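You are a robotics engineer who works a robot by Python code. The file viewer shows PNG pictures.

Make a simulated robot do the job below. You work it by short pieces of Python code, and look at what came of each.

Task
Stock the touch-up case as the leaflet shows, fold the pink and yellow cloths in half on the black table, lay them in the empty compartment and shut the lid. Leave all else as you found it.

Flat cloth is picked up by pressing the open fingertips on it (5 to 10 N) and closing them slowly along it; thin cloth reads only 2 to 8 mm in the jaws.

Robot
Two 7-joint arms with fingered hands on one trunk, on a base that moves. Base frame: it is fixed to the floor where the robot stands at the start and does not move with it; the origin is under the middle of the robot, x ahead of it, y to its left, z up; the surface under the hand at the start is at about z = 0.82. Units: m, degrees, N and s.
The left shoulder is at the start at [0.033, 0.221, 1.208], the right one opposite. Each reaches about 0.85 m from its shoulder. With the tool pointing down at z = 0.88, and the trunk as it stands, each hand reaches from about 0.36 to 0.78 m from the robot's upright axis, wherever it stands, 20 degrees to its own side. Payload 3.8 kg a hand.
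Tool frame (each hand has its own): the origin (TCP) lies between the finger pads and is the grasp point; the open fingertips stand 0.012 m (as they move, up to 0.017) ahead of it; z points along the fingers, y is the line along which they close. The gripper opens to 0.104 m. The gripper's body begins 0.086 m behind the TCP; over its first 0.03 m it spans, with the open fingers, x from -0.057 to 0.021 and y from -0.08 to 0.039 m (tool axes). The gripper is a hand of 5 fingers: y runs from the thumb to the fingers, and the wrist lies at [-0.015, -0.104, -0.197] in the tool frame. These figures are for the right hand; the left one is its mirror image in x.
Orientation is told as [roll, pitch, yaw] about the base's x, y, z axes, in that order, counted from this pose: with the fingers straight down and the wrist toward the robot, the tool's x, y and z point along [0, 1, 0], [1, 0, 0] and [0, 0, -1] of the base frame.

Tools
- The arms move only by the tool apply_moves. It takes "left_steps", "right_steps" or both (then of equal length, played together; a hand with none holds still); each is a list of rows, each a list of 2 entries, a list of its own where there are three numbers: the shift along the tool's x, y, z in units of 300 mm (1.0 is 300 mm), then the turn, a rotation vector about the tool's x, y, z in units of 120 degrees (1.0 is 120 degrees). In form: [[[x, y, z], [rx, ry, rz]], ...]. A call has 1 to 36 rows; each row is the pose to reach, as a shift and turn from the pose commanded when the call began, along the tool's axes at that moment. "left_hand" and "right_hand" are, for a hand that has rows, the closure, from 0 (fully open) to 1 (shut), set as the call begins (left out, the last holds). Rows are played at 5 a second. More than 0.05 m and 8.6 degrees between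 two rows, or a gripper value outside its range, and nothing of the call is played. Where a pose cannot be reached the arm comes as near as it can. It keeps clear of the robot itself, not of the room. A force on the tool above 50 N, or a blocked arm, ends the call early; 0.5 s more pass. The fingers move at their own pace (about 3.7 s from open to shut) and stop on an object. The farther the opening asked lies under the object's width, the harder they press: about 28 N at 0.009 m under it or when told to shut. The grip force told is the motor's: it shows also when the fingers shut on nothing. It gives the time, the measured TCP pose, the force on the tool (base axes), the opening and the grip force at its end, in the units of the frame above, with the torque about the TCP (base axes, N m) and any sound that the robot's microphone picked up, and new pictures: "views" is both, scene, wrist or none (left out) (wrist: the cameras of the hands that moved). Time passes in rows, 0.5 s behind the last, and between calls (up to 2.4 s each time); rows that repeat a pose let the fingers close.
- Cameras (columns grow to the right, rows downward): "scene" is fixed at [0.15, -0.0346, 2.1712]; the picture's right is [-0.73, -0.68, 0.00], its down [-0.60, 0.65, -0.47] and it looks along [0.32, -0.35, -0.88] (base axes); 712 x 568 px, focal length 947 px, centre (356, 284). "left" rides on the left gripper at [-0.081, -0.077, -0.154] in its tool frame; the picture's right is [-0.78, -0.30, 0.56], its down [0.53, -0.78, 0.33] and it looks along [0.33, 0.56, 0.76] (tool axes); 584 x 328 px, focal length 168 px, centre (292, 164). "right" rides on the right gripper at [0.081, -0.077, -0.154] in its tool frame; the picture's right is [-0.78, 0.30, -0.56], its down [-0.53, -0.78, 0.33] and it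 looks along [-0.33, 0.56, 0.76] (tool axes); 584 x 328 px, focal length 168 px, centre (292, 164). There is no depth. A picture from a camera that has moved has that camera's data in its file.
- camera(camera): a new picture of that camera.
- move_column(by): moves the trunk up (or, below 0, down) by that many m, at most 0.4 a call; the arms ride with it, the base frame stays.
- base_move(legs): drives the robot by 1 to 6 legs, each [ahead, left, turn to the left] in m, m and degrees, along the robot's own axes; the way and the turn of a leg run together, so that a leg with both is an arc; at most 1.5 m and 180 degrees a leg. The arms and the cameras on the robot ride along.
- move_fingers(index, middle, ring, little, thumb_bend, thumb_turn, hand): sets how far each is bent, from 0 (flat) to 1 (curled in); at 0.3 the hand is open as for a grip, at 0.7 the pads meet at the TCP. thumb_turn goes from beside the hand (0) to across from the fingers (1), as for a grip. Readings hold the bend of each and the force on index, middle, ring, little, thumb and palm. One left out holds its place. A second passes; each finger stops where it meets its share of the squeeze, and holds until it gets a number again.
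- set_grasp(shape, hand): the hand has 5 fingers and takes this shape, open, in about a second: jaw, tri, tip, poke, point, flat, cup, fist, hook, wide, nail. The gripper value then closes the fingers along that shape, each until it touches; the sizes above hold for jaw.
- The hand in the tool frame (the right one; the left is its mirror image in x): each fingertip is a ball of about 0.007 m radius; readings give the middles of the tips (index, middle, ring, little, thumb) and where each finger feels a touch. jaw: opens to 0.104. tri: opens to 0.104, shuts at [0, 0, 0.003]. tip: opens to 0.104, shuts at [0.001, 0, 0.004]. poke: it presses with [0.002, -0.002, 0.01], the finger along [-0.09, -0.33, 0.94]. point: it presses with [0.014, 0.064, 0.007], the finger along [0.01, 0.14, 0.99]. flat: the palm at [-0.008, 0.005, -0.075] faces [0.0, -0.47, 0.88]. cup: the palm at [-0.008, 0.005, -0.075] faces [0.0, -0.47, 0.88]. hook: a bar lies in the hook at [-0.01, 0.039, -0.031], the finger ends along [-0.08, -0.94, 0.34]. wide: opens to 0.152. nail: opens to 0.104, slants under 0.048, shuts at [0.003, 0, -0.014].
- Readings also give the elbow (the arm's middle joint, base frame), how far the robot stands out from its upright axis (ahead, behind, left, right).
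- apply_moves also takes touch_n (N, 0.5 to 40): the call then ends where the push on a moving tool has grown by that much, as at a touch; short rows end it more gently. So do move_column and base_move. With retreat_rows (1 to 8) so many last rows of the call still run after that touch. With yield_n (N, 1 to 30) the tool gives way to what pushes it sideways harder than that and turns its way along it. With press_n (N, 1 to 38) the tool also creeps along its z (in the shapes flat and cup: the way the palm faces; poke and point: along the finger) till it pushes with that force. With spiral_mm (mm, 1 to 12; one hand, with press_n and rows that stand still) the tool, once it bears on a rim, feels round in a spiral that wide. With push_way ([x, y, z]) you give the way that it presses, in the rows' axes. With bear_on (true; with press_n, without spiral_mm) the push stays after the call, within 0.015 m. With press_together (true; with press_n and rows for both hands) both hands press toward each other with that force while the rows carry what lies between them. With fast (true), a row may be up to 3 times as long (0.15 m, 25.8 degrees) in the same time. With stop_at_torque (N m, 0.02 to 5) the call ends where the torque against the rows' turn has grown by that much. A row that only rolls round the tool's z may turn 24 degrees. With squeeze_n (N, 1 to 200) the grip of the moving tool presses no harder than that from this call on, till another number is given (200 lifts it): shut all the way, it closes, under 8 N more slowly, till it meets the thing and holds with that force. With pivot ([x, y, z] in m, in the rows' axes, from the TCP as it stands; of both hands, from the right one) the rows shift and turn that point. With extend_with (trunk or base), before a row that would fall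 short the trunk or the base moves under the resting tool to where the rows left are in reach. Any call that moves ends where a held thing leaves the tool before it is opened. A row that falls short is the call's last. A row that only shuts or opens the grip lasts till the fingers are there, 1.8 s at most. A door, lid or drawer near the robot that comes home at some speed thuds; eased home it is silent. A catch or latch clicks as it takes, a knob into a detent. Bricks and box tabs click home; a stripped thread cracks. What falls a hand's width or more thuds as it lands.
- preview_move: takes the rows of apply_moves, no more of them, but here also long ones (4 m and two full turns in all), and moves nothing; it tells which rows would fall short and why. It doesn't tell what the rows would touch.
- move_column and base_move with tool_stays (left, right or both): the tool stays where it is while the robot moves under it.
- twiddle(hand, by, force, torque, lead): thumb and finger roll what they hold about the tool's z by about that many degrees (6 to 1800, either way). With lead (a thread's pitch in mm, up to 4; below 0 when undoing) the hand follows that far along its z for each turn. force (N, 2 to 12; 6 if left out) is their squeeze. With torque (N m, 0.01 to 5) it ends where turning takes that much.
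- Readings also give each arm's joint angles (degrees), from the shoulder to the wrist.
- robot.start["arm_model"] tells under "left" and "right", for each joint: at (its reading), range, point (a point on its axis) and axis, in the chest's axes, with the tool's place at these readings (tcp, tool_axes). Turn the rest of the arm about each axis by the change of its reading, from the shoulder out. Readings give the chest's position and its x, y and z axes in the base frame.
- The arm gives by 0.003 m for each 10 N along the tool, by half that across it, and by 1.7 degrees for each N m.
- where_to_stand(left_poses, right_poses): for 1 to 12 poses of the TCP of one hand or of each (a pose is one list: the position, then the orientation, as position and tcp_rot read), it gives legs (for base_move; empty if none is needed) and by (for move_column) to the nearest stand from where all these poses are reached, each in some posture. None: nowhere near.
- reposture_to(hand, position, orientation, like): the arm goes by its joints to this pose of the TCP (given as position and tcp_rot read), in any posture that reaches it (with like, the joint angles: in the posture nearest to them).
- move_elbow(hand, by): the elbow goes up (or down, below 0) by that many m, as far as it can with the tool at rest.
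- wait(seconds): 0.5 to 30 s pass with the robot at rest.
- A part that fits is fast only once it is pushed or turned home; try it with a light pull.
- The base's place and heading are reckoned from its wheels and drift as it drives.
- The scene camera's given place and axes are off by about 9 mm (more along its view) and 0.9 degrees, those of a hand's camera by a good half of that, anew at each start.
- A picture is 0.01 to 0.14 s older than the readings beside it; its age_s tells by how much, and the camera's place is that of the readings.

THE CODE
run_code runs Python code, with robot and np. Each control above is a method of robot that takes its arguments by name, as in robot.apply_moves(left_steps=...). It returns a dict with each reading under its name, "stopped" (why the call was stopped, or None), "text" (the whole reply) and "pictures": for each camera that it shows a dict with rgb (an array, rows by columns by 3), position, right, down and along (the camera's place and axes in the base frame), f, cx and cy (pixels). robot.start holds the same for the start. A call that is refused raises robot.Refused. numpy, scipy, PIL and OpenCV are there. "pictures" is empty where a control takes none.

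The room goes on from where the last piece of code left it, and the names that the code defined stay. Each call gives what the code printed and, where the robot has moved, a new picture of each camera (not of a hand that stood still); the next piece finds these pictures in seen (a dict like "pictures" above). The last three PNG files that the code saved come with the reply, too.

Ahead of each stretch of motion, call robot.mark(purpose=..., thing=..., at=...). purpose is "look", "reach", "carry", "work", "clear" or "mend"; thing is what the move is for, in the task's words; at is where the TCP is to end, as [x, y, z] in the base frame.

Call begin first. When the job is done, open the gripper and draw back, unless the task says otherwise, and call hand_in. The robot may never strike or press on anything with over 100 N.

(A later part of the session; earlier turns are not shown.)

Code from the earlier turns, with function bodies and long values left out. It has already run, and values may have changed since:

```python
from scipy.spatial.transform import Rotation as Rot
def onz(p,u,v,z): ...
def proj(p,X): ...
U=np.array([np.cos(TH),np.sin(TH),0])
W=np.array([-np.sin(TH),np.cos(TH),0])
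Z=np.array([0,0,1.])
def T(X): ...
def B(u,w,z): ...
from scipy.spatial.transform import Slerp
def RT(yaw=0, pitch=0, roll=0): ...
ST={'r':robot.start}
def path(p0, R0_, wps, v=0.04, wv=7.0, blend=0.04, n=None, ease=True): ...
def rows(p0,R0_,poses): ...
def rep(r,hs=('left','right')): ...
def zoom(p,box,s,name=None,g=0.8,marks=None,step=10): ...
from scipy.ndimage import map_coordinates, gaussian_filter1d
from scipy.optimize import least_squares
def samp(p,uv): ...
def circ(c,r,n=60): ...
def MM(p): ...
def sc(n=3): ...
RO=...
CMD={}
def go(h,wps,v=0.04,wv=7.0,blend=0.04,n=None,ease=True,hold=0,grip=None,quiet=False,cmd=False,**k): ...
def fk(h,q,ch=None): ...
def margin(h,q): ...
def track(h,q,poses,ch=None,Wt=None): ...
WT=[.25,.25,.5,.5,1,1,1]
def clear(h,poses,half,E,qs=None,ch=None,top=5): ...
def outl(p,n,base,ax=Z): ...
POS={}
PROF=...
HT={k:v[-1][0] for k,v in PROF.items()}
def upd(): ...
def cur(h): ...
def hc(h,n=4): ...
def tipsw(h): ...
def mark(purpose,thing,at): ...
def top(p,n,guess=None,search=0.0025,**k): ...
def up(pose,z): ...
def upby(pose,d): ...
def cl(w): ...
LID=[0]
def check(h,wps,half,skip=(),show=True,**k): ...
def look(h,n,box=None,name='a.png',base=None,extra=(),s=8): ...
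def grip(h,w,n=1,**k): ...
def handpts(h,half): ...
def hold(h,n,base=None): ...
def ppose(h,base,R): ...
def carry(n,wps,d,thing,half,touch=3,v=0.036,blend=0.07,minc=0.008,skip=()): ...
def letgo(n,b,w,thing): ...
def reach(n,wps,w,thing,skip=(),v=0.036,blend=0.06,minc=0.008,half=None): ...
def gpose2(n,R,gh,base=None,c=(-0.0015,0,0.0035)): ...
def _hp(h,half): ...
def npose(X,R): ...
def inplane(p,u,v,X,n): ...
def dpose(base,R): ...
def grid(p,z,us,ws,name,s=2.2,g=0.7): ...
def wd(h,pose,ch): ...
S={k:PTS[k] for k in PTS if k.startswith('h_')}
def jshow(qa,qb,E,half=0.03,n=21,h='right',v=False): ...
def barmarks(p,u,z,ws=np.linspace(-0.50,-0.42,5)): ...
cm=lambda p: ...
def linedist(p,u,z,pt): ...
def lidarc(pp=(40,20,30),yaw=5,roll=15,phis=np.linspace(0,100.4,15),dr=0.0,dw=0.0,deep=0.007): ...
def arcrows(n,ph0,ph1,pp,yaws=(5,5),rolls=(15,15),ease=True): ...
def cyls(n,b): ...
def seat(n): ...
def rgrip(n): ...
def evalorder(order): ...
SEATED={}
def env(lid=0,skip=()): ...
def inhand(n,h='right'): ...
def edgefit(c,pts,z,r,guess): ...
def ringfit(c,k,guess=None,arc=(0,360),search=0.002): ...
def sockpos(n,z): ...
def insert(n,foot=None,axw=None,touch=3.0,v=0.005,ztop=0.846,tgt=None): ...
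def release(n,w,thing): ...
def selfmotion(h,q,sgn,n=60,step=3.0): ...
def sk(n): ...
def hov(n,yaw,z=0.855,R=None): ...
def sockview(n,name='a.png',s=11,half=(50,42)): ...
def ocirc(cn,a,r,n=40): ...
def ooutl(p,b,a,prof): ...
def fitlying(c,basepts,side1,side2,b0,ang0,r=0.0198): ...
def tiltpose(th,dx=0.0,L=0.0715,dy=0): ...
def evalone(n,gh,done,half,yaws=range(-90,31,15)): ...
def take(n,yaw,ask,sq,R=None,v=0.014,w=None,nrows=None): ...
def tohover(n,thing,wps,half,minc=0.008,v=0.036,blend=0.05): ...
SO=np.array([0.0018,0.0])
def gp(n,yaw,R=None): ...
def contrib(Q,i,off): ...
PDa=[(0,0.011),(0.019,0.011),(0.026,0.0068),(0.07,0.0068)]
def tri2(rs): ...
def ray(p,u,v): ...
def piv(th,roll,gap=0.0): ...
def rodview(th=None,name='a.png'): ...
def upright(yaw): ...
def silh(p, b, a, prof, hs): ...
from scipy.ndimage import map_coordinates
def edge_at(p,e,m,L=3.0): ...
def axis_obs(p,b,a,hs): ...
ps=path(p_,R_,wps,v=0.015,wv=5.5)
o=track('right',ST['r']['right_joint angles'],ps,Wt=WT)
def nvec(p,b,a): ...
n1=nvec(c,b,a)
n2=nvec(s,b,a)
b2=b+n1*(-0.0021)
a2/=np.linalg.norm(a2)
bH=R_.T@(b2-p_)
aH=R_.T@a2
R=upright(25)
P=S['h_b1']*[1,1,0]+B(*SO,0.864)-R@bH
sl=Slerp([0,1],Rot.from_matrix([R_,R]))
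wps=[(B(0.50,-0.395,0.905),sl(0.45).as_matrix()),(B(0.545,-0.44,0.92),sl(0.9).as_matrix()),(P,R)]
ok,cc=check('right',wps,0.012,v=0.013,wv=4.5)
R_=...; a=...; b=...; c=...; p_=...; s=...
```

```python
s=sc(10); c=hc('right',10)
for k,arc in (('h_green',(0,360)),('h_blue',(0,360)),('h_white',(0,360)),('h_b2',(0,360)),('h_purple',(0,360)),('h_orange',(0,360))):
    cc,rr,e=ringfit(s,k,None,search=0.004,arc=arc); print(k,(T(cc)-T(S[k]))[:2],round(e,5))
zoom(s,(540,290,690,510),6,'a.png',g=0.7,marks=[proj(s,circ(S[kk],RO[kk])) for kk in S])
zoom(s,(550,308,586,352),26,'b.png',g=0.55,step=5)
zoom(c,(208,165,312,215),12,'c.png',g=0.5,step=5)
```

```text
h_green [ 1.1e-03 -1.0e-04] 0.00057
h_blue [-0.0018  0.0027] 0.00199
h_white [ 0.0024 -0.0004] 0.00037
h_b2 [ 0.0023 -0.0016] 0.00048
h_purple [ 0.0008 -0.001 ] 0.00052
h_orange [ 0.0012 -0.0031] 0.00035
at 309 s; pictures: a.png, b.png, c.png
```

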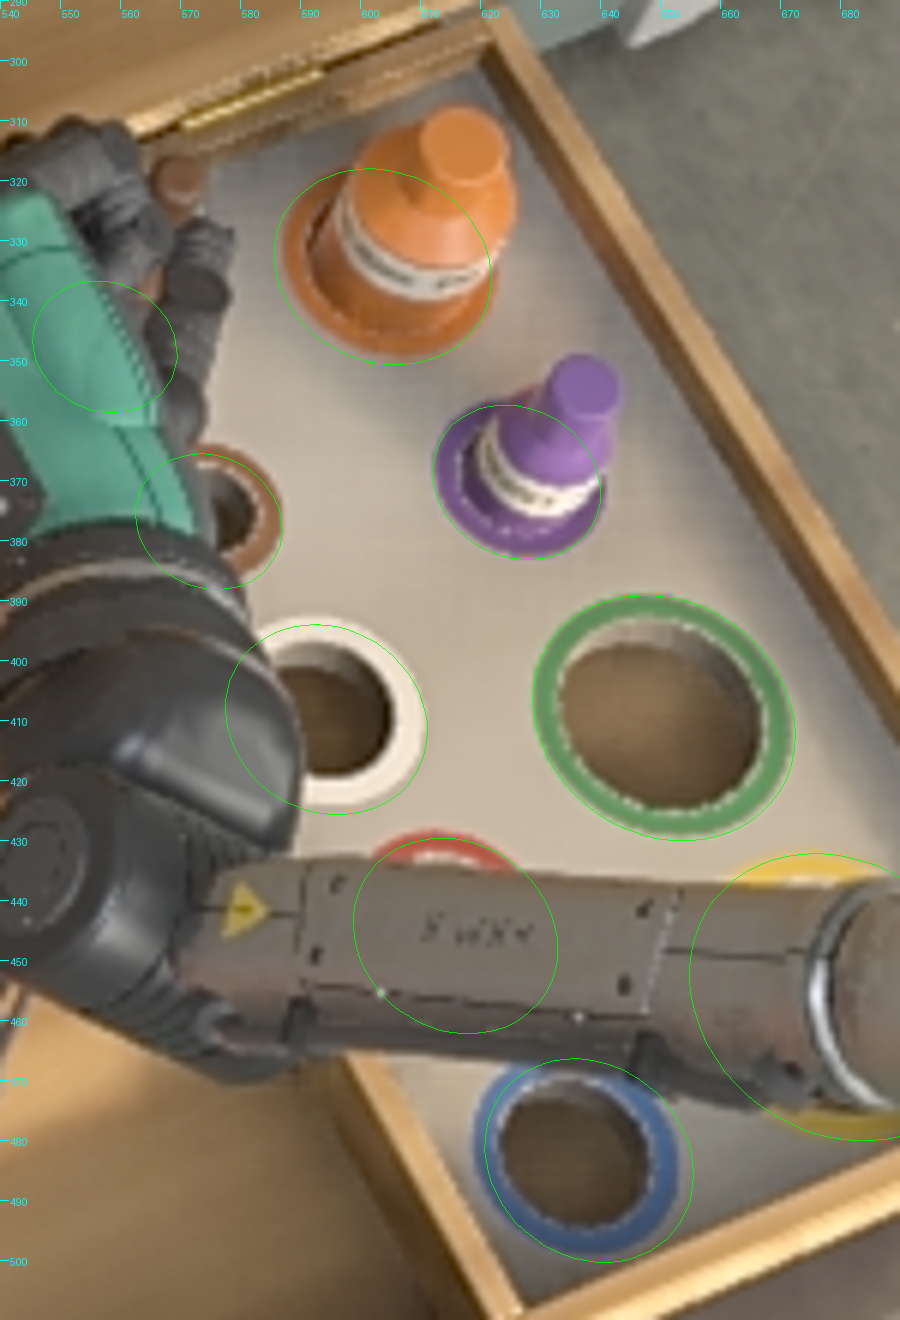

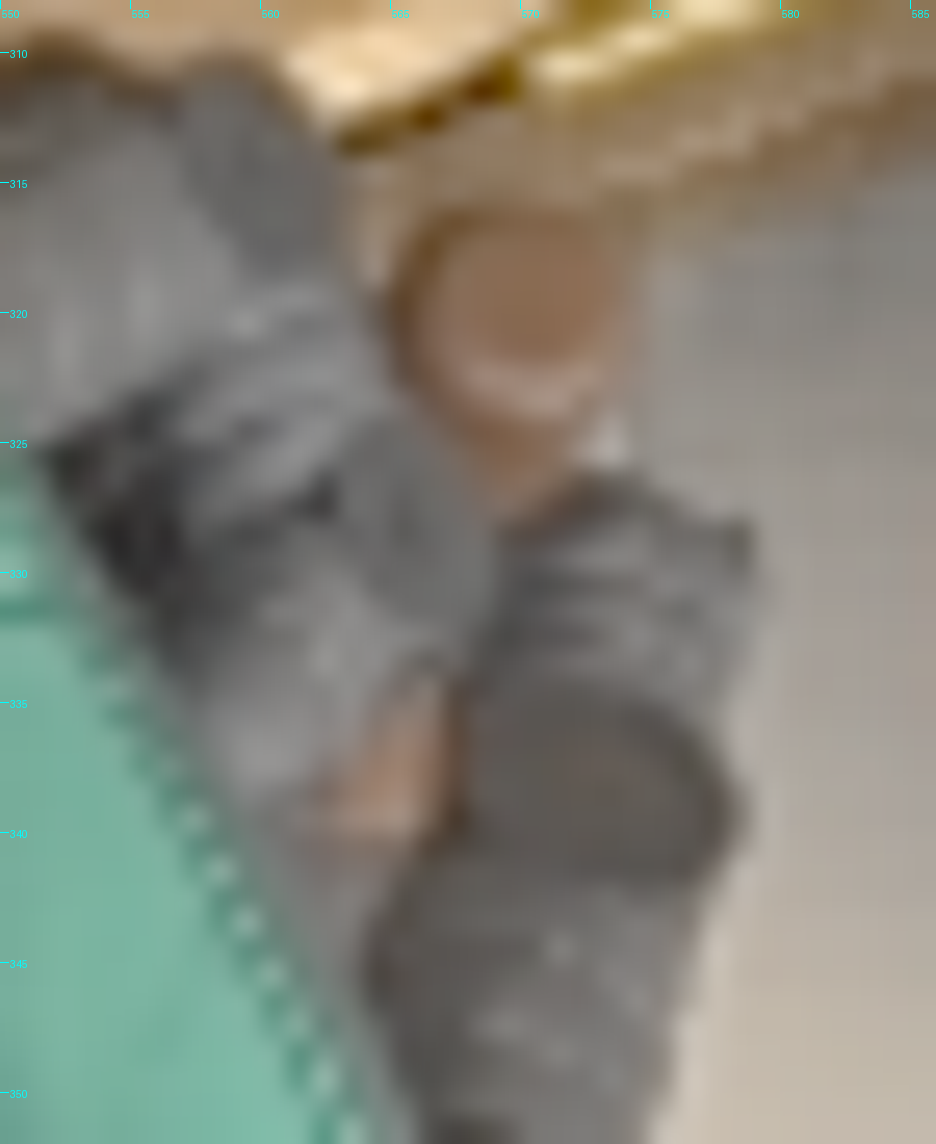

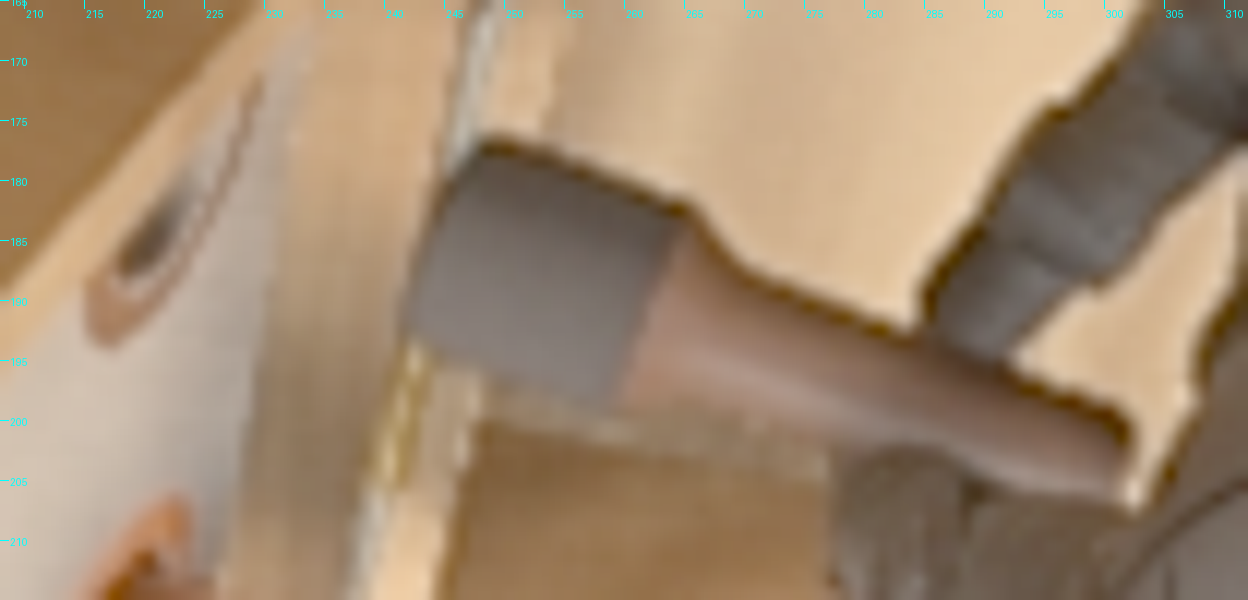

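```python
def ringedges(p,cen,r,angs,search=0.003):
    a=np.radians(angs); D=np.cos(a)[:,None]*U+np.sin(a)[:,None]*W
    t=np.linspace(-search,search,41); X=cen+(r+t)[None,:,None]*D[:,None,:]
    I=gaussian_filter1d(samp(p,proj(p,X)),1.5,axis=1,order=1,mode='nearest'); G=np.linalg.norm(I,axis=-1)**2
    k=G.argmax(1); Gm=np.where(G>0.5*G.max(1,keepdims=True),G,0)*(np.abs(np.arange(41)[None]-k[:,None])<12)
    te=(Gm*t).sum(1)/Gm.sum(1); return cen+(r+te)[:,None]*D
S0={k:v.copy() for k,v in S.items()}
CC=B(0.45,-0.54,0)
def casetf(x,X): return Rot.from_euler('z',x[2],degrees=True).apply(X-CC)+CC+B(x[0],x[1],0)
def casefit(p,keys,x0=(0,0,0),search=0.002):
    x=np.array(x0,float)
    for it in range(4):
        Es={k:ringedges(p,casetf(x,S0[k]),RO[k],np.arange(0,360,5.),search) for k in keys}
        f=lambda y:np.concatenate([np.linalg.norm((Es[k]-casetf(y,S0[k]))[:,:2],axis=1)-RO[k] for k in keys])
        x=least_squares(f,x,loss='cauchy',f_scale=0.0003,x_scale=[1,1,300]).x
    return x,np.median(np.abs(f(x)))
xc,e=casefit(s,['h_green','h_blue','h_white','h_b2','h_purple','h_orange'],(0.0015,0,-1.3)); print(xc,e)
for k in S0: S[k]=casetf(xc,S0[k]); print(k,T(S[k]))
zoom(s,(540,290,690,510),5,'a.png',g=0.7,marks=[proj(s,circ(S[kk],RO[kk])) for kk in S])
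zoom(c,(90,150,290,328),6,'b.png',g=0.55,marks=[proj(c,circ(S[kk],RO[kk])) for kk in ('h_b1','h_b2','h_white','h_orange','h_purple')])
print(T(c['position']),T(c['along']))
```

```text
[ 1.77838428e-03 -3.15566398e-04 -1.23262892e+00] 0.00041003589653766485
h_b1 [ 0.5734 -0.5037  0.8389]
h_b2 [ 0.521  -0.5027  0.8389]
h_blue [ 0.3426 -0.4993  0.8389]
h_green [ 0.4288 -0.5776  0.8388]
h_orange [ 0.5626 -0.5801  0.839 ]
h_purple [ 0.4973 -0.5787  0.839 ]
h_red [ 0.4031 -0.5005  0.8389]
h_white [ 0.4637 -0.5016  0.8388]
h_yellow [ 0.351  -0.5762  0.8389]
[ 0.427  -0.3636  0.8982] [ 0.8518 -0.5225  0.0387]
at 309 s; pictures: a.png, b.png
```

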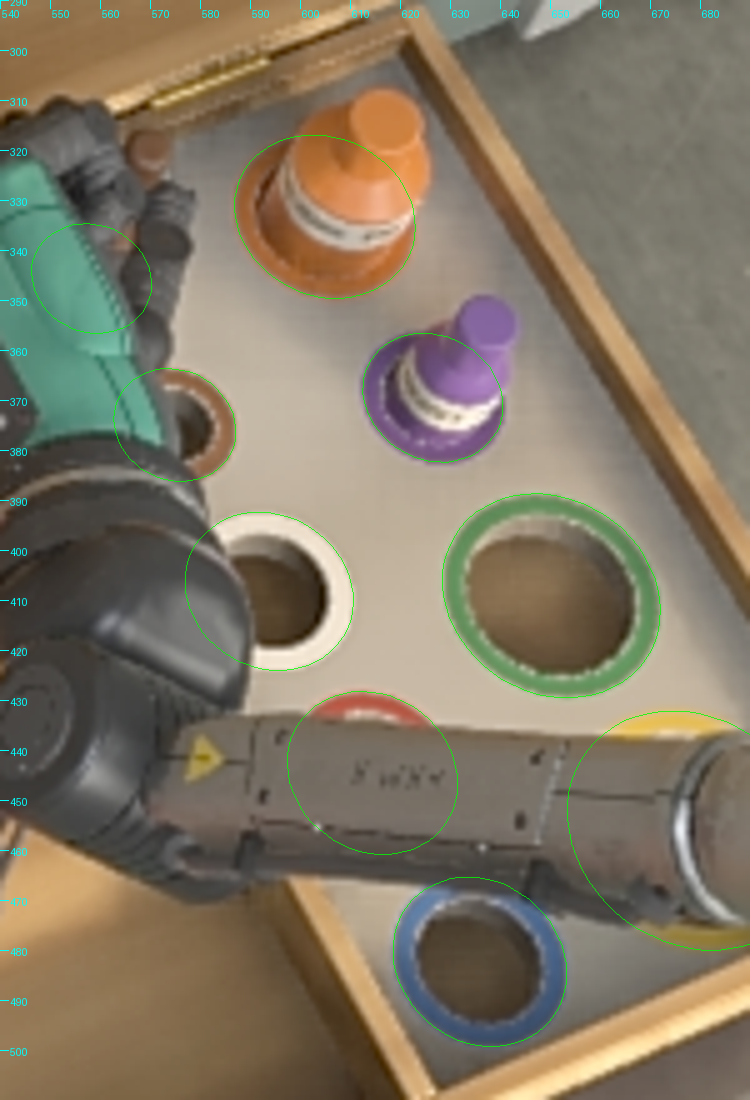

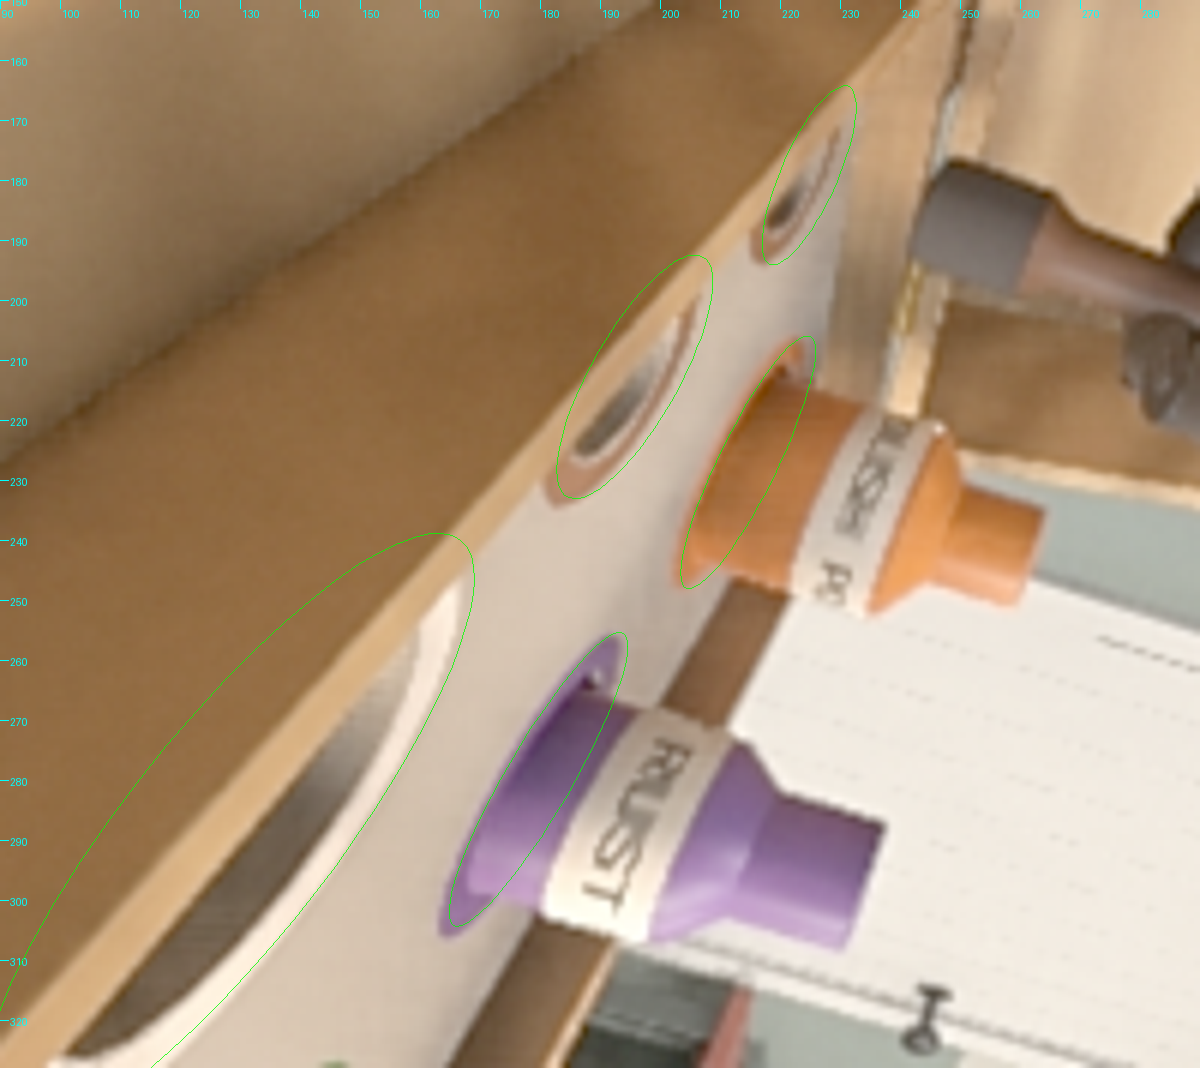

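```python
def ringoff(p,arcs,d0=(0,0,0),L=2.5,rot=False):
    x=np.array([*d0,0.])
    def pt(x,k,an):
        an=np.radians(an); X=S[k]+RO[k]*(np.cos(an)*U+np.sin(an)*W)+B(*x[:3])
        return proj(p,X)
    for it in range(4):
        obs=[]
        for k,(a0,a1) in arcs:
            for an in np.arange(a0,a1,6.):
                e=pt(x,k,an); t_=pt(x,k,an+2)-pt(x,k,an-2); t_/=np.linalg.norm(t_); m=np.array([t_[1],-t_[0]])
                if not(3<e[0]<580 and 3<e[1]<324): continue
                ee,g=edge_at(p,e,m,L if it<2 else 1.75); obs.append((k,an,ee,m,g))
        f=lambda y:np.array([(pt(np.r_[y,0],k,an)-ee)@m for k,an,ee,m,g in obs])
        s_=least_squares(f,x[:3],loss='cauchy',f_scale=0.3,x_scale=0.001); x[:3]=s_.x
    J=s_.jac; return x[:3],np.median(np.abs(s_.fun)),np.sqrt(np.diag(np.linalg.inv(J.T@J)))*0.3
arcs=[('h_b1',(-160,-20)),('h_b2',(-175,-10)),('h_white',(-110,-10)),('h_purple',(40,240)),('h_orange',(45,230))]
d,e,sd=ringoff(c,arcs,(-0.001,0.0,-0.002)); print(d,e,sd)
zoom(c,(90,150,290,328),6,'b.png',g=0.55,marks=[proj(c,circ(S[kk]+B(*d),RO[kk])) for kk in ('h_b1','h_b2','h_white','h_orange','h_purple')])
for x in axis_obs(c,b,a,[0.004,0.007,0.009,0.012,0.014,0.018,0.03,0.035,0.04]): print(x[0],x[1].round(1),'dia %.4f off %.4f g %.0f'%x[2:])
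print(T(nvec(c,b,a)))
bt=b-B(*d); print('foot true',T(bt))
for h,uv in ((0.068,(570.0,320.0)),(0.067,(570.0,320.0))):
    print(h,T(onz(s,*uv,bt[2]+h)))
zoom(s,(550,308,586,352),26,'a.png',g=0.55,step=5,marks=ooutl(s,bt,a,[(0,0.011),(0.0195,0.011),(0.025,0.007),(0.068,0.007)])+list(proj(s,tipsw('right')-B(*d))))
```

```text
[-0.00171916  0.00102339 -0.00024426] 0.4064343306284314 [0.00018936 0.00050193 0.00018954]
0.004 [249.4 186.5] dia 0.0230 off -0.0005 g 26
0.007 [251.7 187.8] dia 0.0239 off -0.0010 g 22
0.009 [253.4 188.2] dia 0.0236 off -0.0008 g 11
0.012 [255.6 189.5] dia 0.0246 off -0.0014 g 11
0.014 [257.3 190.1] dia 0.0246 off -0.0014 g 16
0.018 [260.5 191.3] dia 0.0245 off -0.0014 g 25
0.03 [270.8 193.4] dia 0.0131 off 0.0001 g 20
0.035 [275.  194.5] dia 0.0121 off 0.0006 g 20
0.04 [279.  195.9] dia 0.0119 off 0.0006 g 18
[0.6855 0.7281 0.0044]
foot true [ 0.5746 -0.5018  0.8645]
0.068 [ 0.5726 -0.5016  0.9325]
0.067 [ 0.573  -0.502   0.9315]
at 309 s; pictures: b.png, a.png
```

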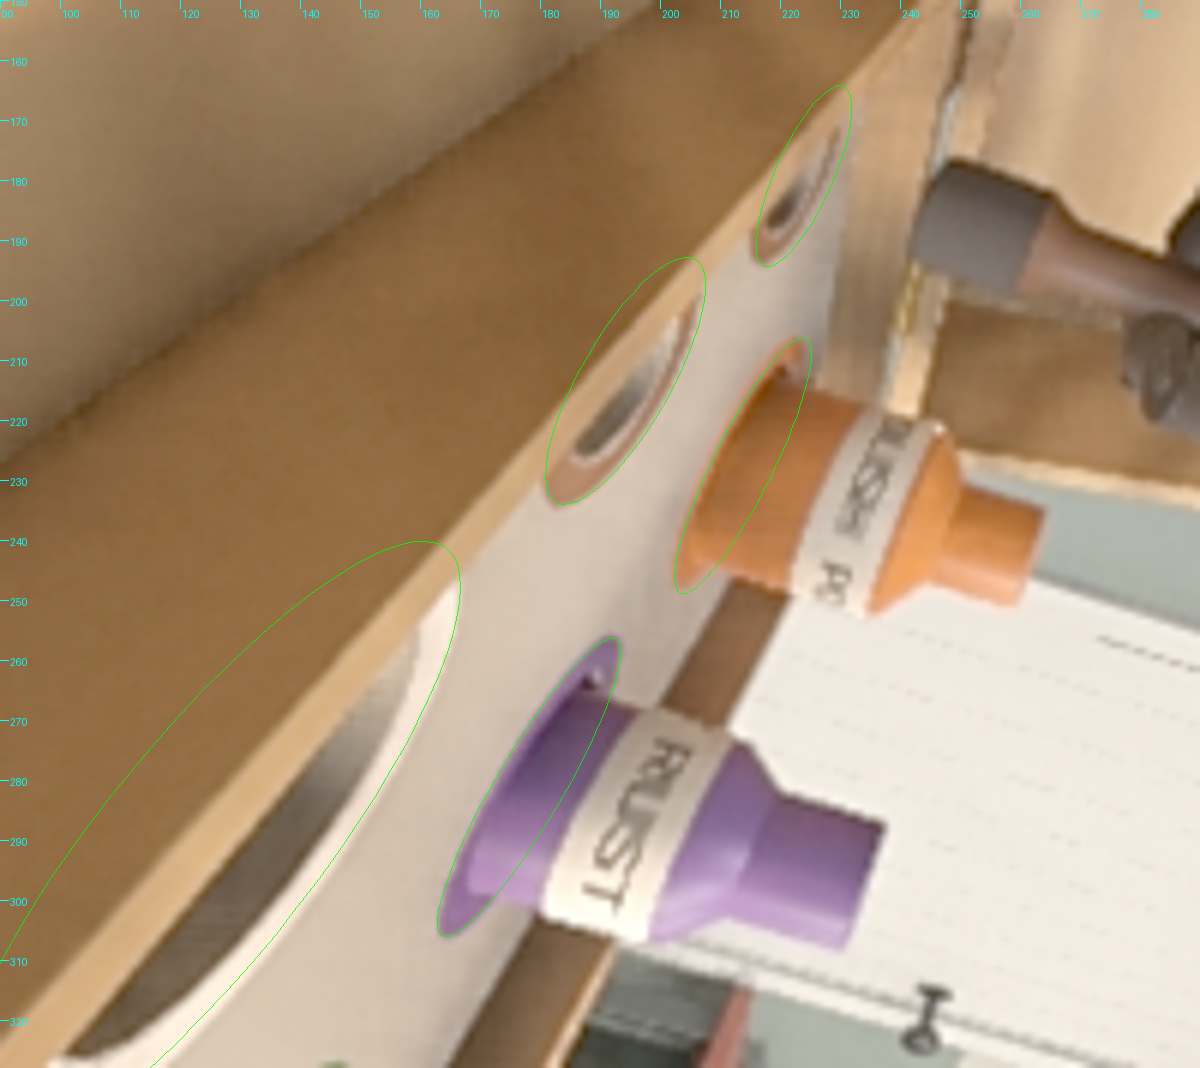

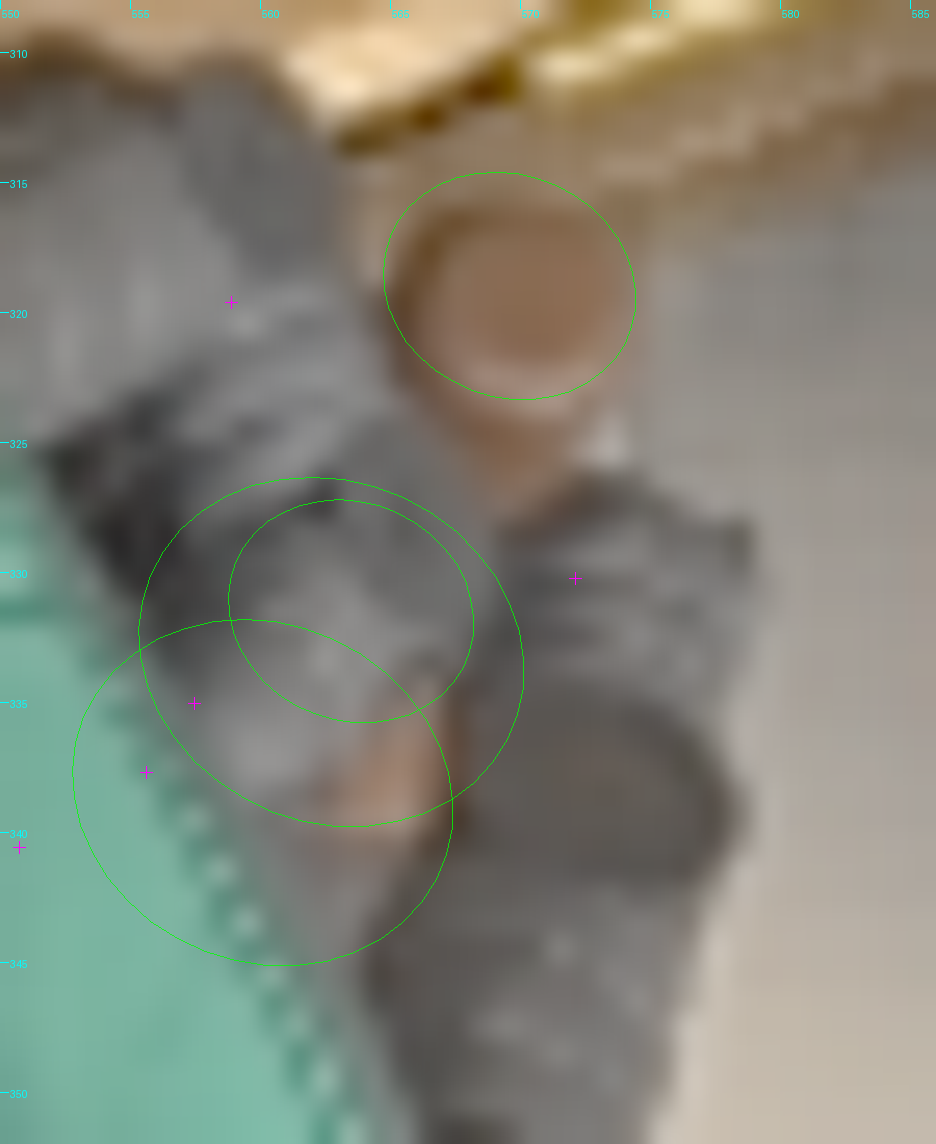

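```python
p_,R_=cur('right'); dl=B(-0.0005,-0.0021,0)
d1_=(p_+dl-Z*0.020,R_); d2_=(p_+dl-Z*0.030,R_); d3_=(p_+dl-Z*0.0405,R_)
ps=path(p_,R_,[d1_],v=0.005,ease=False)+path(*d1_,[d2_],v=0.0025,ease=False)+path(*d2_,[d3_],v=0.0035,ease=False)
print(len(ps),robot.preview_move(right_steps=rows(p_,R_,ps))['text'].split('\n')[0],clear('right',[d3_],0.012,env(LID[0]),top=4))
r=robot.apply_moves(right_steps=rows(p_,R_,ps),touch_n=2.5); ST['r']=r; CMD['right']=cur('right'); rep(r,('right',)); print(r['right_touch'])
c=hc('right'); s=sc(); p_,R_=cur('right'); b=p_+R_@bH; a=R_@aH; print(T(b),T(a))
zoom(c,(200,140,330,250),8,'a.png',step=10,g=0.55,marks=ooutl(c,b,a,PDa))
zoom(s,(530,305,600,375),13,'b.png',step=10,marks=ooutl(s,b-B(*d),a,PDa)+[proj(s,circ(S[kk],RO[kk])) for kk in ('h_b1','h_b2')])
```

```text
13 every row is in reach [('floor', (0.013, 0, 48)), ('cB', (0.02, 0, 0)), ('lidB', (0.021, 0, 0)), ('table', (0.022, 0, 48))]
t 311.9 stopped: None
right T [ 0.5712 -0.4922  0.8775] rpy [-67.8, -1.7, 2.0] F [-0.8, -0.9, 0.2] w 0.0059 g 3.2 elbow [ 0.2333 -0.4343  1.2419] q [24.8, 80.3, -81.5, 83.6, -28.7, -57.4, 74.0] ff [4.2, 0.0, 0.0, 0.0, 4.1, 0.0]
    right joints allow a turn about the tool's z of: [120.0, -180.0]
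    robot x, y, heading: [0.0002, 0.0111, -0.2]
    chest position: [-0.0301, 0.0127, 1.3119]
[[0.0015, 0.0057, 0.0048], None, None, None, [0.0001, -0.0083, 0.005]]
[ 0.5731 -0.5023  0.824 ] [-0.0044 -0.002   1.    ]
at 312 s; pictures: scene, right, a.png, b.png
```

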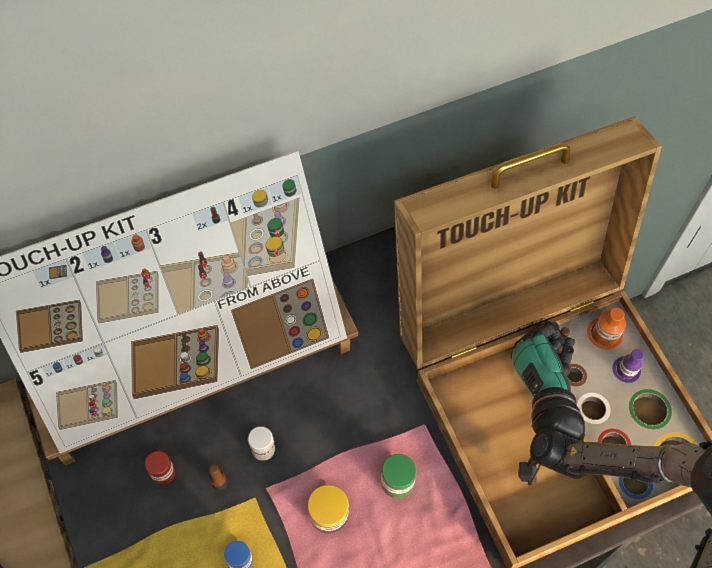

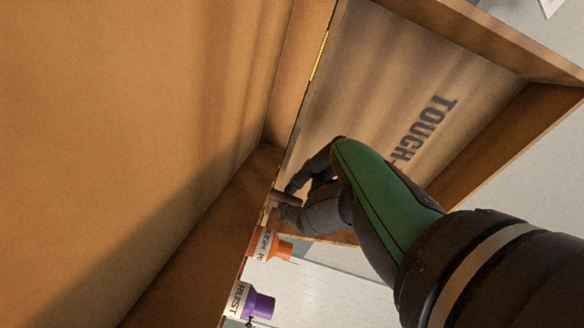

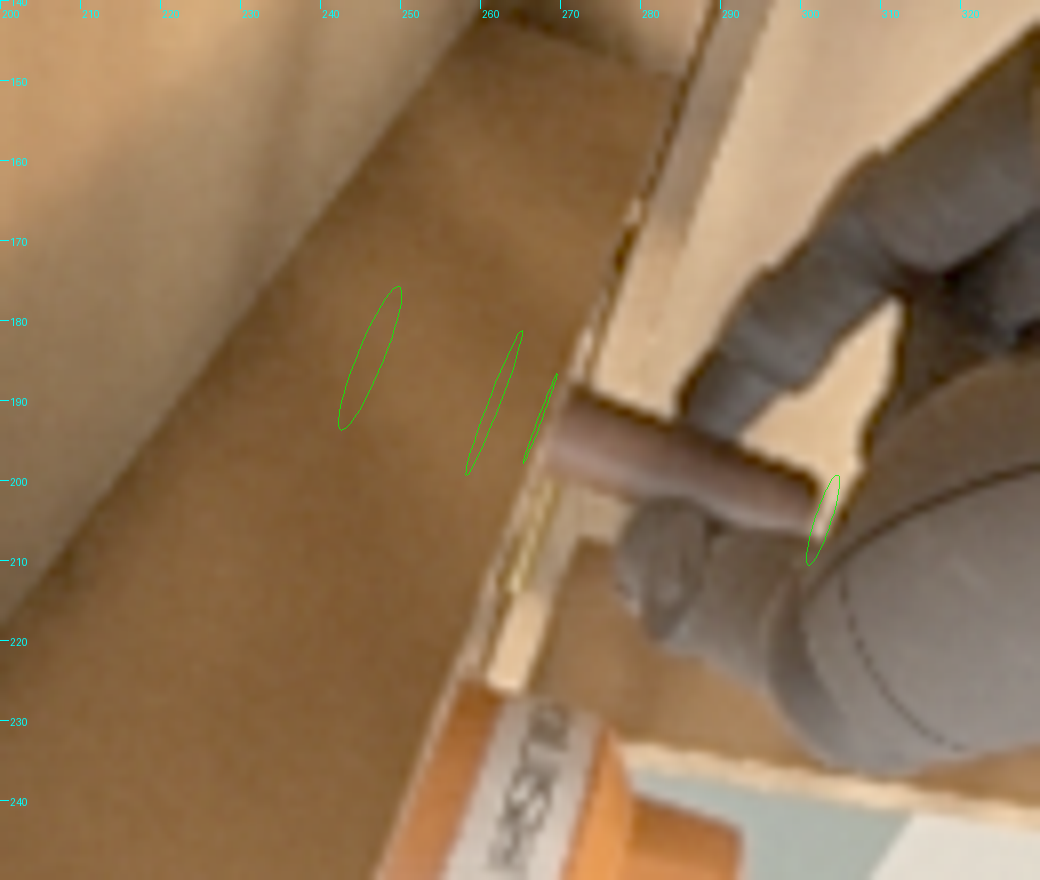

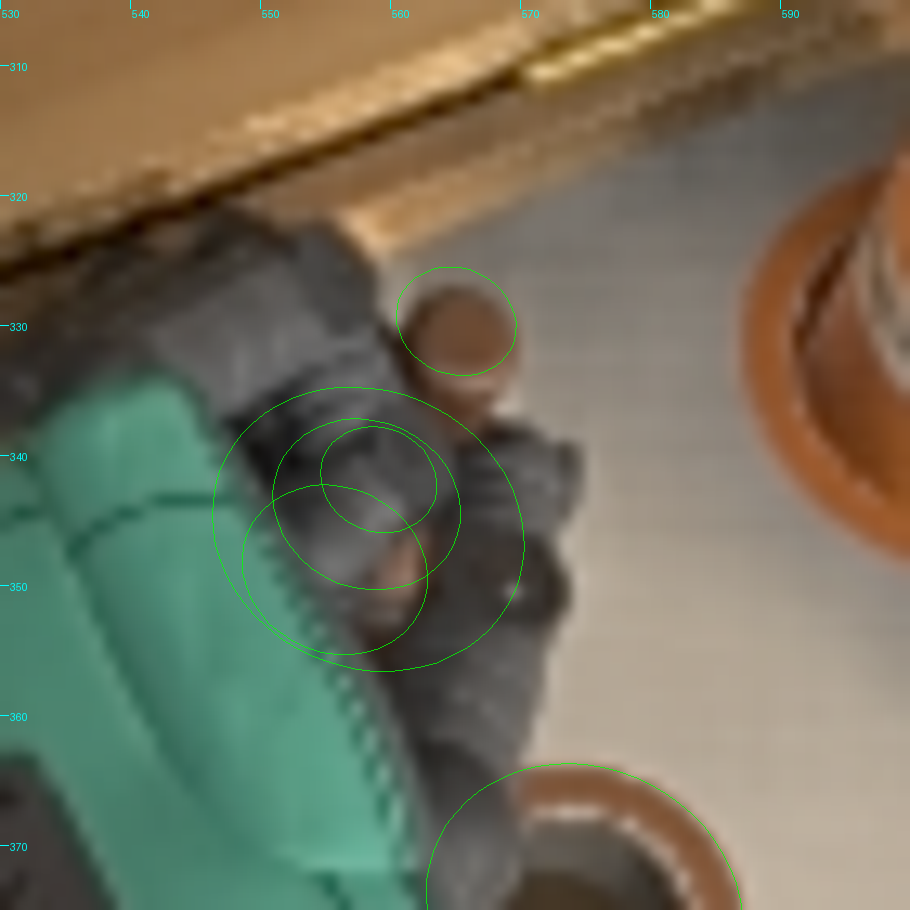

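```python
PROF['d1']=PROF['d2']=[(0,0.011),(0.0195,0.011),(0.025,0.007),(0.068,0.007)]; PDa=PROF['d1']; HT['d1']=HT['d2']=0.068
for n in ('purple','orange'): POS[n]=seat(n)
SEATED['d1']=True; POS['d1']=seat('d1'); upd()
mark('clear','brown dauber',p_+B(-0.01,0.02,0.045))
r=grip('right',0.032)
c=hc('right'); s=sc()
zoom(s,(530,305,600,375),13,'b.png',step=10,marks=outl(s,'d1',POS['d1']))
bb,rr,e=top(s,'d2'); print(T(bb),rr,e)
uv=proj(s,POS['d2']).astype(int); zoom(s,(uv[0]-30,uv[1]-35,uv[0]+30,uv[1]+25),14,'a.png',marks=outl(s,'d2',POS['d2']))
p_,R_=cur('right'); q0=ST['r']['right_joint angles']; E=env(LID[0])
for yaw in (-20,0,15,30):
    g=gp('d2',yaw); sl=Slerp([0,1],Rot.from_matrix([R_,g[1]]))
    wps=[(p_+B(-0.01,0.02,0.05),R_),(B(0.50,-0.30,0.97),sl(0.45).as_matrix()),(B(0.55,-0.05,0.95),sl(0.9).as_matrix()),up(g,0.905),g]
    ps=path(p_,R_,wps); o=track('right',q0,ps,Wt=WT); Q=[a for a,e in o]
    print(yaw,Q[-1].round(0),round(max(e for a,e in o),4),min(margin('right',a).min() for a in Q).round(0),round(wd('right',g,None),3),clear('right',ps,0.023,env(LID[0],('d2','d2_cap')),Q,top=4))
    for y2 in (-30,-45,-60):
        h2=gpose2('d2',RT(y2),0.049,base=sockpos('d2',0.824),c=(0,0.001,0.0035)); sl=Slerp([0,1],Rot.from_matrix([g[1],h2[1]]))
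        w2=[up(g,0.94),(B(0.47,-0.20,0.945),sl(0.5).as_matrix()),(B(0.47,-0.36,0.935),sl(0.8).as_matrix()),up(h2,0.915),h2]
        ps2=path(*g,w2); o=track('right',Q[-1],ps2,Wt=WT); Q2=[a for a,e in o]
        print('    ',y2,Q2[-1].round(0),round(max(e for a,e in o),4),min(margin('right',a).min() for a in Q2).round(0),'minq6',min(abs(a[5]) for a in Q2).round(0),clear('right',ps2[-6:],0.023,env(LID[0],('d2','d2_cap')),Q2[-6:],top=4))
```

```text
t 313.6 None w 0.0307 g 0.1 ff [0.0, 0.0, 0.1, 0.1, 0.0, 0.0] F [-0.9, -0.9, 0.3] [[-0.0002, 0.0234, 0.0036], [-0.01, -0.0039, -0.047], [-0.0253, -0.0071, -0.0552], [-0.0372, -0.008, -0.062], [-0.0004, -0.0237, 0.0033]]
[0.5901 0.0436 0.814 ] 0.005073361617080935 0.000510661901572544
-20 [ 46.  27. -64.  74.  15. -79.  90.] 0.0003 19.0 0.533 [('d1_cap', (0.013, 0, 24)), ('lidB', (0.026, 0, 0)), ('floor', (0.027, 0, 48)), ('cB', (0.03, 0, 0))]
     -30 [ 20.  97. -72.  87.  35. -22. 100.] 0.0003 16.0 minq6 22.0 [('d1_cap', (0.008, 5, 1)), ('div', (0.018, 5, 24)), ('purple_cap', (0.02, 5, 21)), ('d1', (0.022, 5, 0))]
     -45 [ 21.  95. -69.  88.  40. -36. 106.] 0.0003 17.0 minq6 36.0 [('div', (0.015, 5, 24)), ('d1_cap', (0.017, 5, 1)), ('purple_cap', (0.022, 5, 21)), ('orange', (0.026, 5, 3))]
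     -60 [ 21.  92. -65.  87.  45. -48. 112.] 0.0003 19.0 minq6 48.0 [('div', (0.014, 5, 24)), ('orange', (0.022, 5, 3)), ('orange_cap', (0.024, 5, 3)), ('d1_cap', (0.026, 5, 0))]
0 [ 45.  34. -64.  80.  18. -67.  74.] 0.0002 17.0 0.515 [('d1_cap', (0.013, 0, 24)), ('lidB', (0.026, 0, 0)), ('floor', (0.026, 0, 48)), ('white', (0.029, 18, 21))]
     -30 [ 22.  97. -73.  87.  35. -23.  99.] 0.0003 16.0 minq6 23.0 [('d1_cap', (0.008, 5, 1)), ('div', (0.018, 5, 24)), ('purple_cap', (0.02, 5, 21)), ('d1', (0.022, 5, 0))]
     -45 [ 23.  95. -70.  88.  40. -36. 106.] 0.0003 16.0 minq6 36.0 [('div', (0.015, 5, 24)), ('d1_cap', (0.017, 5, 1)), ('purple_cap', (0.022, 5, 21)), ('orange', (0.026, 5, 3))]
     -60 [ 23.  92. -67.  87.  45. -48. 112.] 0.0003 17.0 minq6 48.0 [('div', (0.014, 5, 24)), ('orange', (0.022, 5, 3)), ('orange_cap', (0.024, 5, 3)), ('d1_cap', (0.026, 5, 0))]
15 [ 44.  38. -63.  81.  24. -56.  58.] 0.0002 17.0 0.51 [('d1_cap', (0.013, 0, 24)), ('lidB', (0.026, 0, 0)), ('floor', (0.026, 0, 48)), ('cB', (0.03, 0, 0))]
     -30 [ 22.  97. -73.  87.  35. -23.  99.] 0.0003 16.0 minq6 23.0 [('d1_cap', (0.008, 5, 1)), ('div', (0.018, 5, 24)), ('purple_cap', (0.02, 5, 21)), ('d1', (0.022, 5, 0))]
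     -45 [ 23.  95. -71.  88.  40. -36. 106.] 0.0003 16.0 minq6 36.0 [('div', (0.015, 5, 24)), ('d1_cap', (0.017, 5, 1)), ('purple_cap', (0.022, 5, 21)), ('orange', (0.026, 5, 3))]
     -60 [ 24.  92. -68.  87.  45. -48. 112.] 0.0003 16.0 minq6 48.0 [('div', (0.014, 5, 24)), ('orange', (0.022, 5, 3)), ('orange_cap', (0.024, 5, 3)), ('d1_cap', (0.026, 5, 0))]
30 [ 44.  40. -62.  80.  34. -47.  38.] 0.0003 17.0 0.513 [('d1_cap', (0.013, 0, 24)), ('lidB', (0.026, 0, 0)), ('floor', (0.026, 0, 48)), ('cB', (0.03, 0, 0))]
     -30 [ 22.  97. -74.  87.  35. -23.  99.] 0.0003 16.0 minq6 23.0 [('d1_cap', (0.008, 5, 1)), ('div', (0.018, 5, 24)), ('purple_cap', (0.02, 5, 21)), ('d1', (0.022, 5, 0))]
     -45 [ 23.  95. -71.  88.  40. -36. 106.] 0.0003 16.0 minq6 36.0 [('div', (0.015, 5, 24)), ('d1_cap', (0.017, 5, 1)), ('purple_cap', (0.022, 5, 21)), ('orange', (0.026, 5, 3))]
     -60 [ 24.  92. -68.  87.  45. -48. 112.] 0.0003 16.0 minq6 48.0 [('div', (0.014, 5, 24)), ('orange', (0.022, 5, 3)), ('orange_cap', (0.024, 5, 3)), ('d1_cap', (0.026, 5, 0))]
at 314 s; pictures: scene, right, b.png, a.png
```

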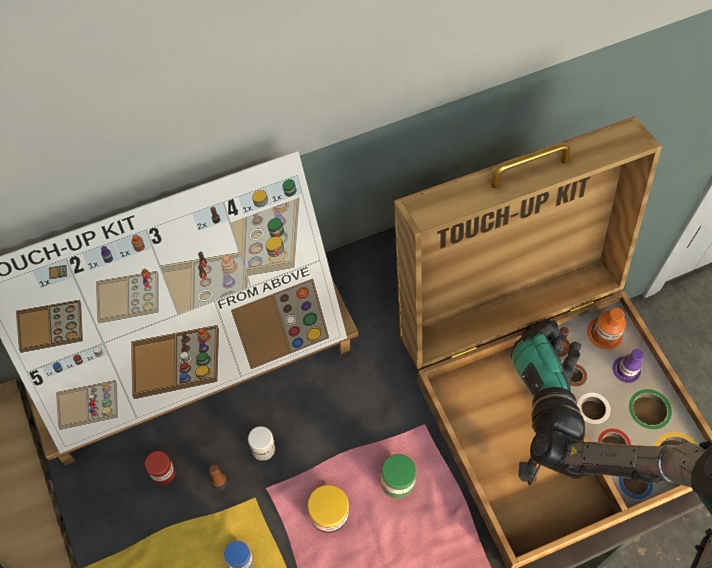

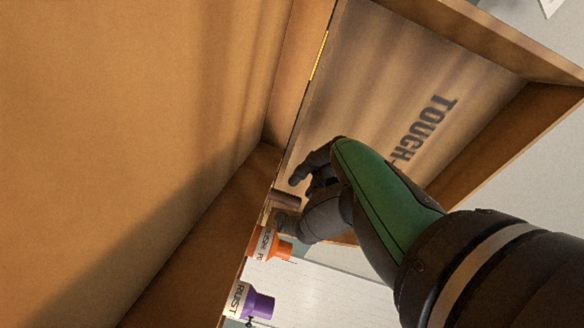

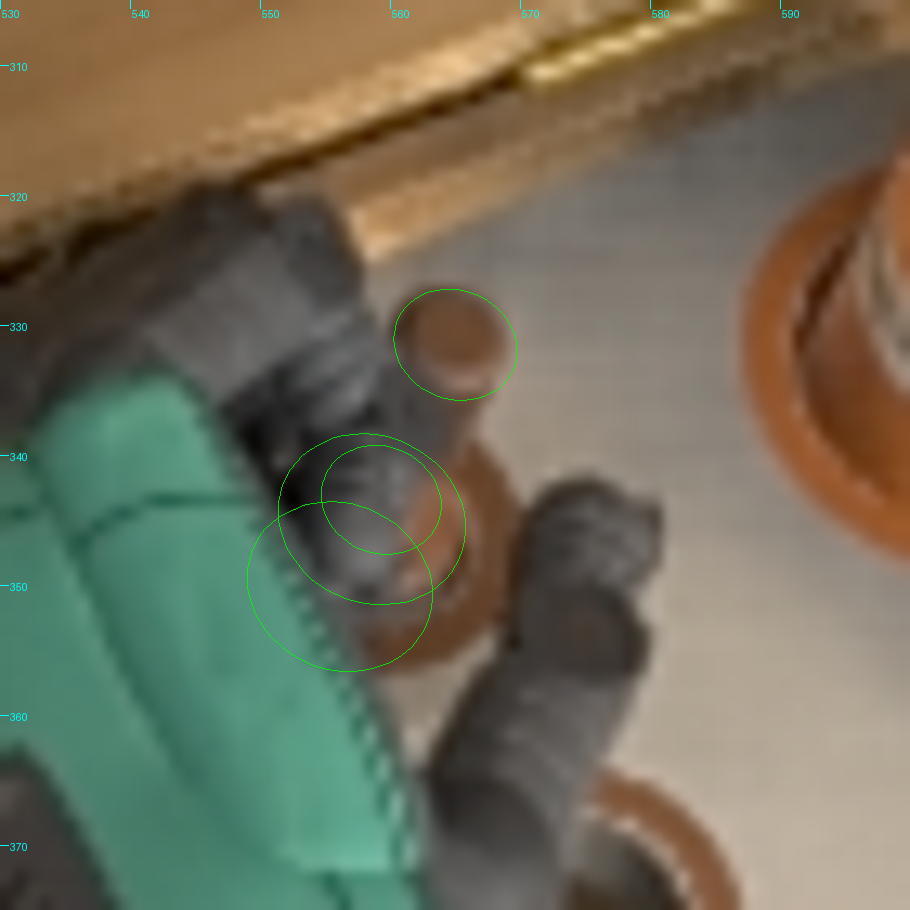

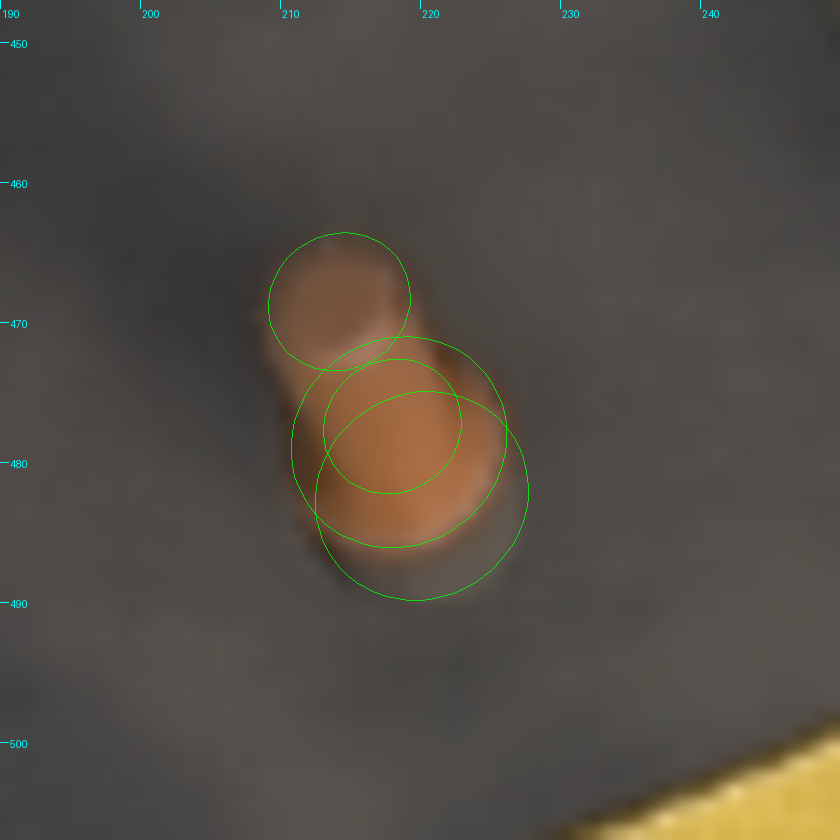

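```python
POS['d2']=POS['d2']+B(-0.0007,0.0005,0)
p_,R_=cur('right'); g=gp('d2',-10); sl=Slerp([0,1],Rot.from_matrix([R_,g[1]]))
wps=[(p_+B(-0.008,0.016,0.055),R_),(B(0.50,-0.30,0.97),sl(0.45).as_matrix()),(B(0.55,-0.05,0.95),sl(0.9).as_matrix()),up(g,0.90)]
ok,cc=check('right',wps,0.023,v=0.036,blend=0.035)
if ok:
    mark('reach','second brown dauber',g[0])
    r=go('right',wps,v=0.036,blend=0.035)
    c=look('right','d2',s=9); s=sc()
    zoom(s,(530,305,600,385),11,'b.png',step=10,marks=outl(s,'d1',POS['d1']))
```

```text
20 rows ['every row is in reach'] [('d1_cap', (0.013, 0, 24)), ('d2_cap', (0.017, 19, 0)), ('lidB', (0.024, 0, 0)), ('floor', (0.026, 0, 48))] q [ 47.  32. -62.  82.  17. -78.  80.] minmarg 18.0 q6 86.0
t 318.1 stopped: None
right T [0.5861 0.0478 0.8973] rpy [-0.2, -0.2, -32.9] F [0.0, -0.3, 0.1] w 0.0304 g 0.0 elbow [ 0.3293 -0.236   1.148 ] q [49.1, 33.2, -66.5, 82.2, 19.4, -76.9, 83.0] ff [0.0, 0.1, 0.0, 0.0, 0.1, 0.1]
    right joints allow a turn about the tool's z of: [70.0, -130.0]
    robot x, y, heading: [0.0002, 0.0111, -0.2]
    chest position: [-0.0299, 0.0126, 1.3119]
at 318 s; pictures: scene, right, a.png, b.png
```

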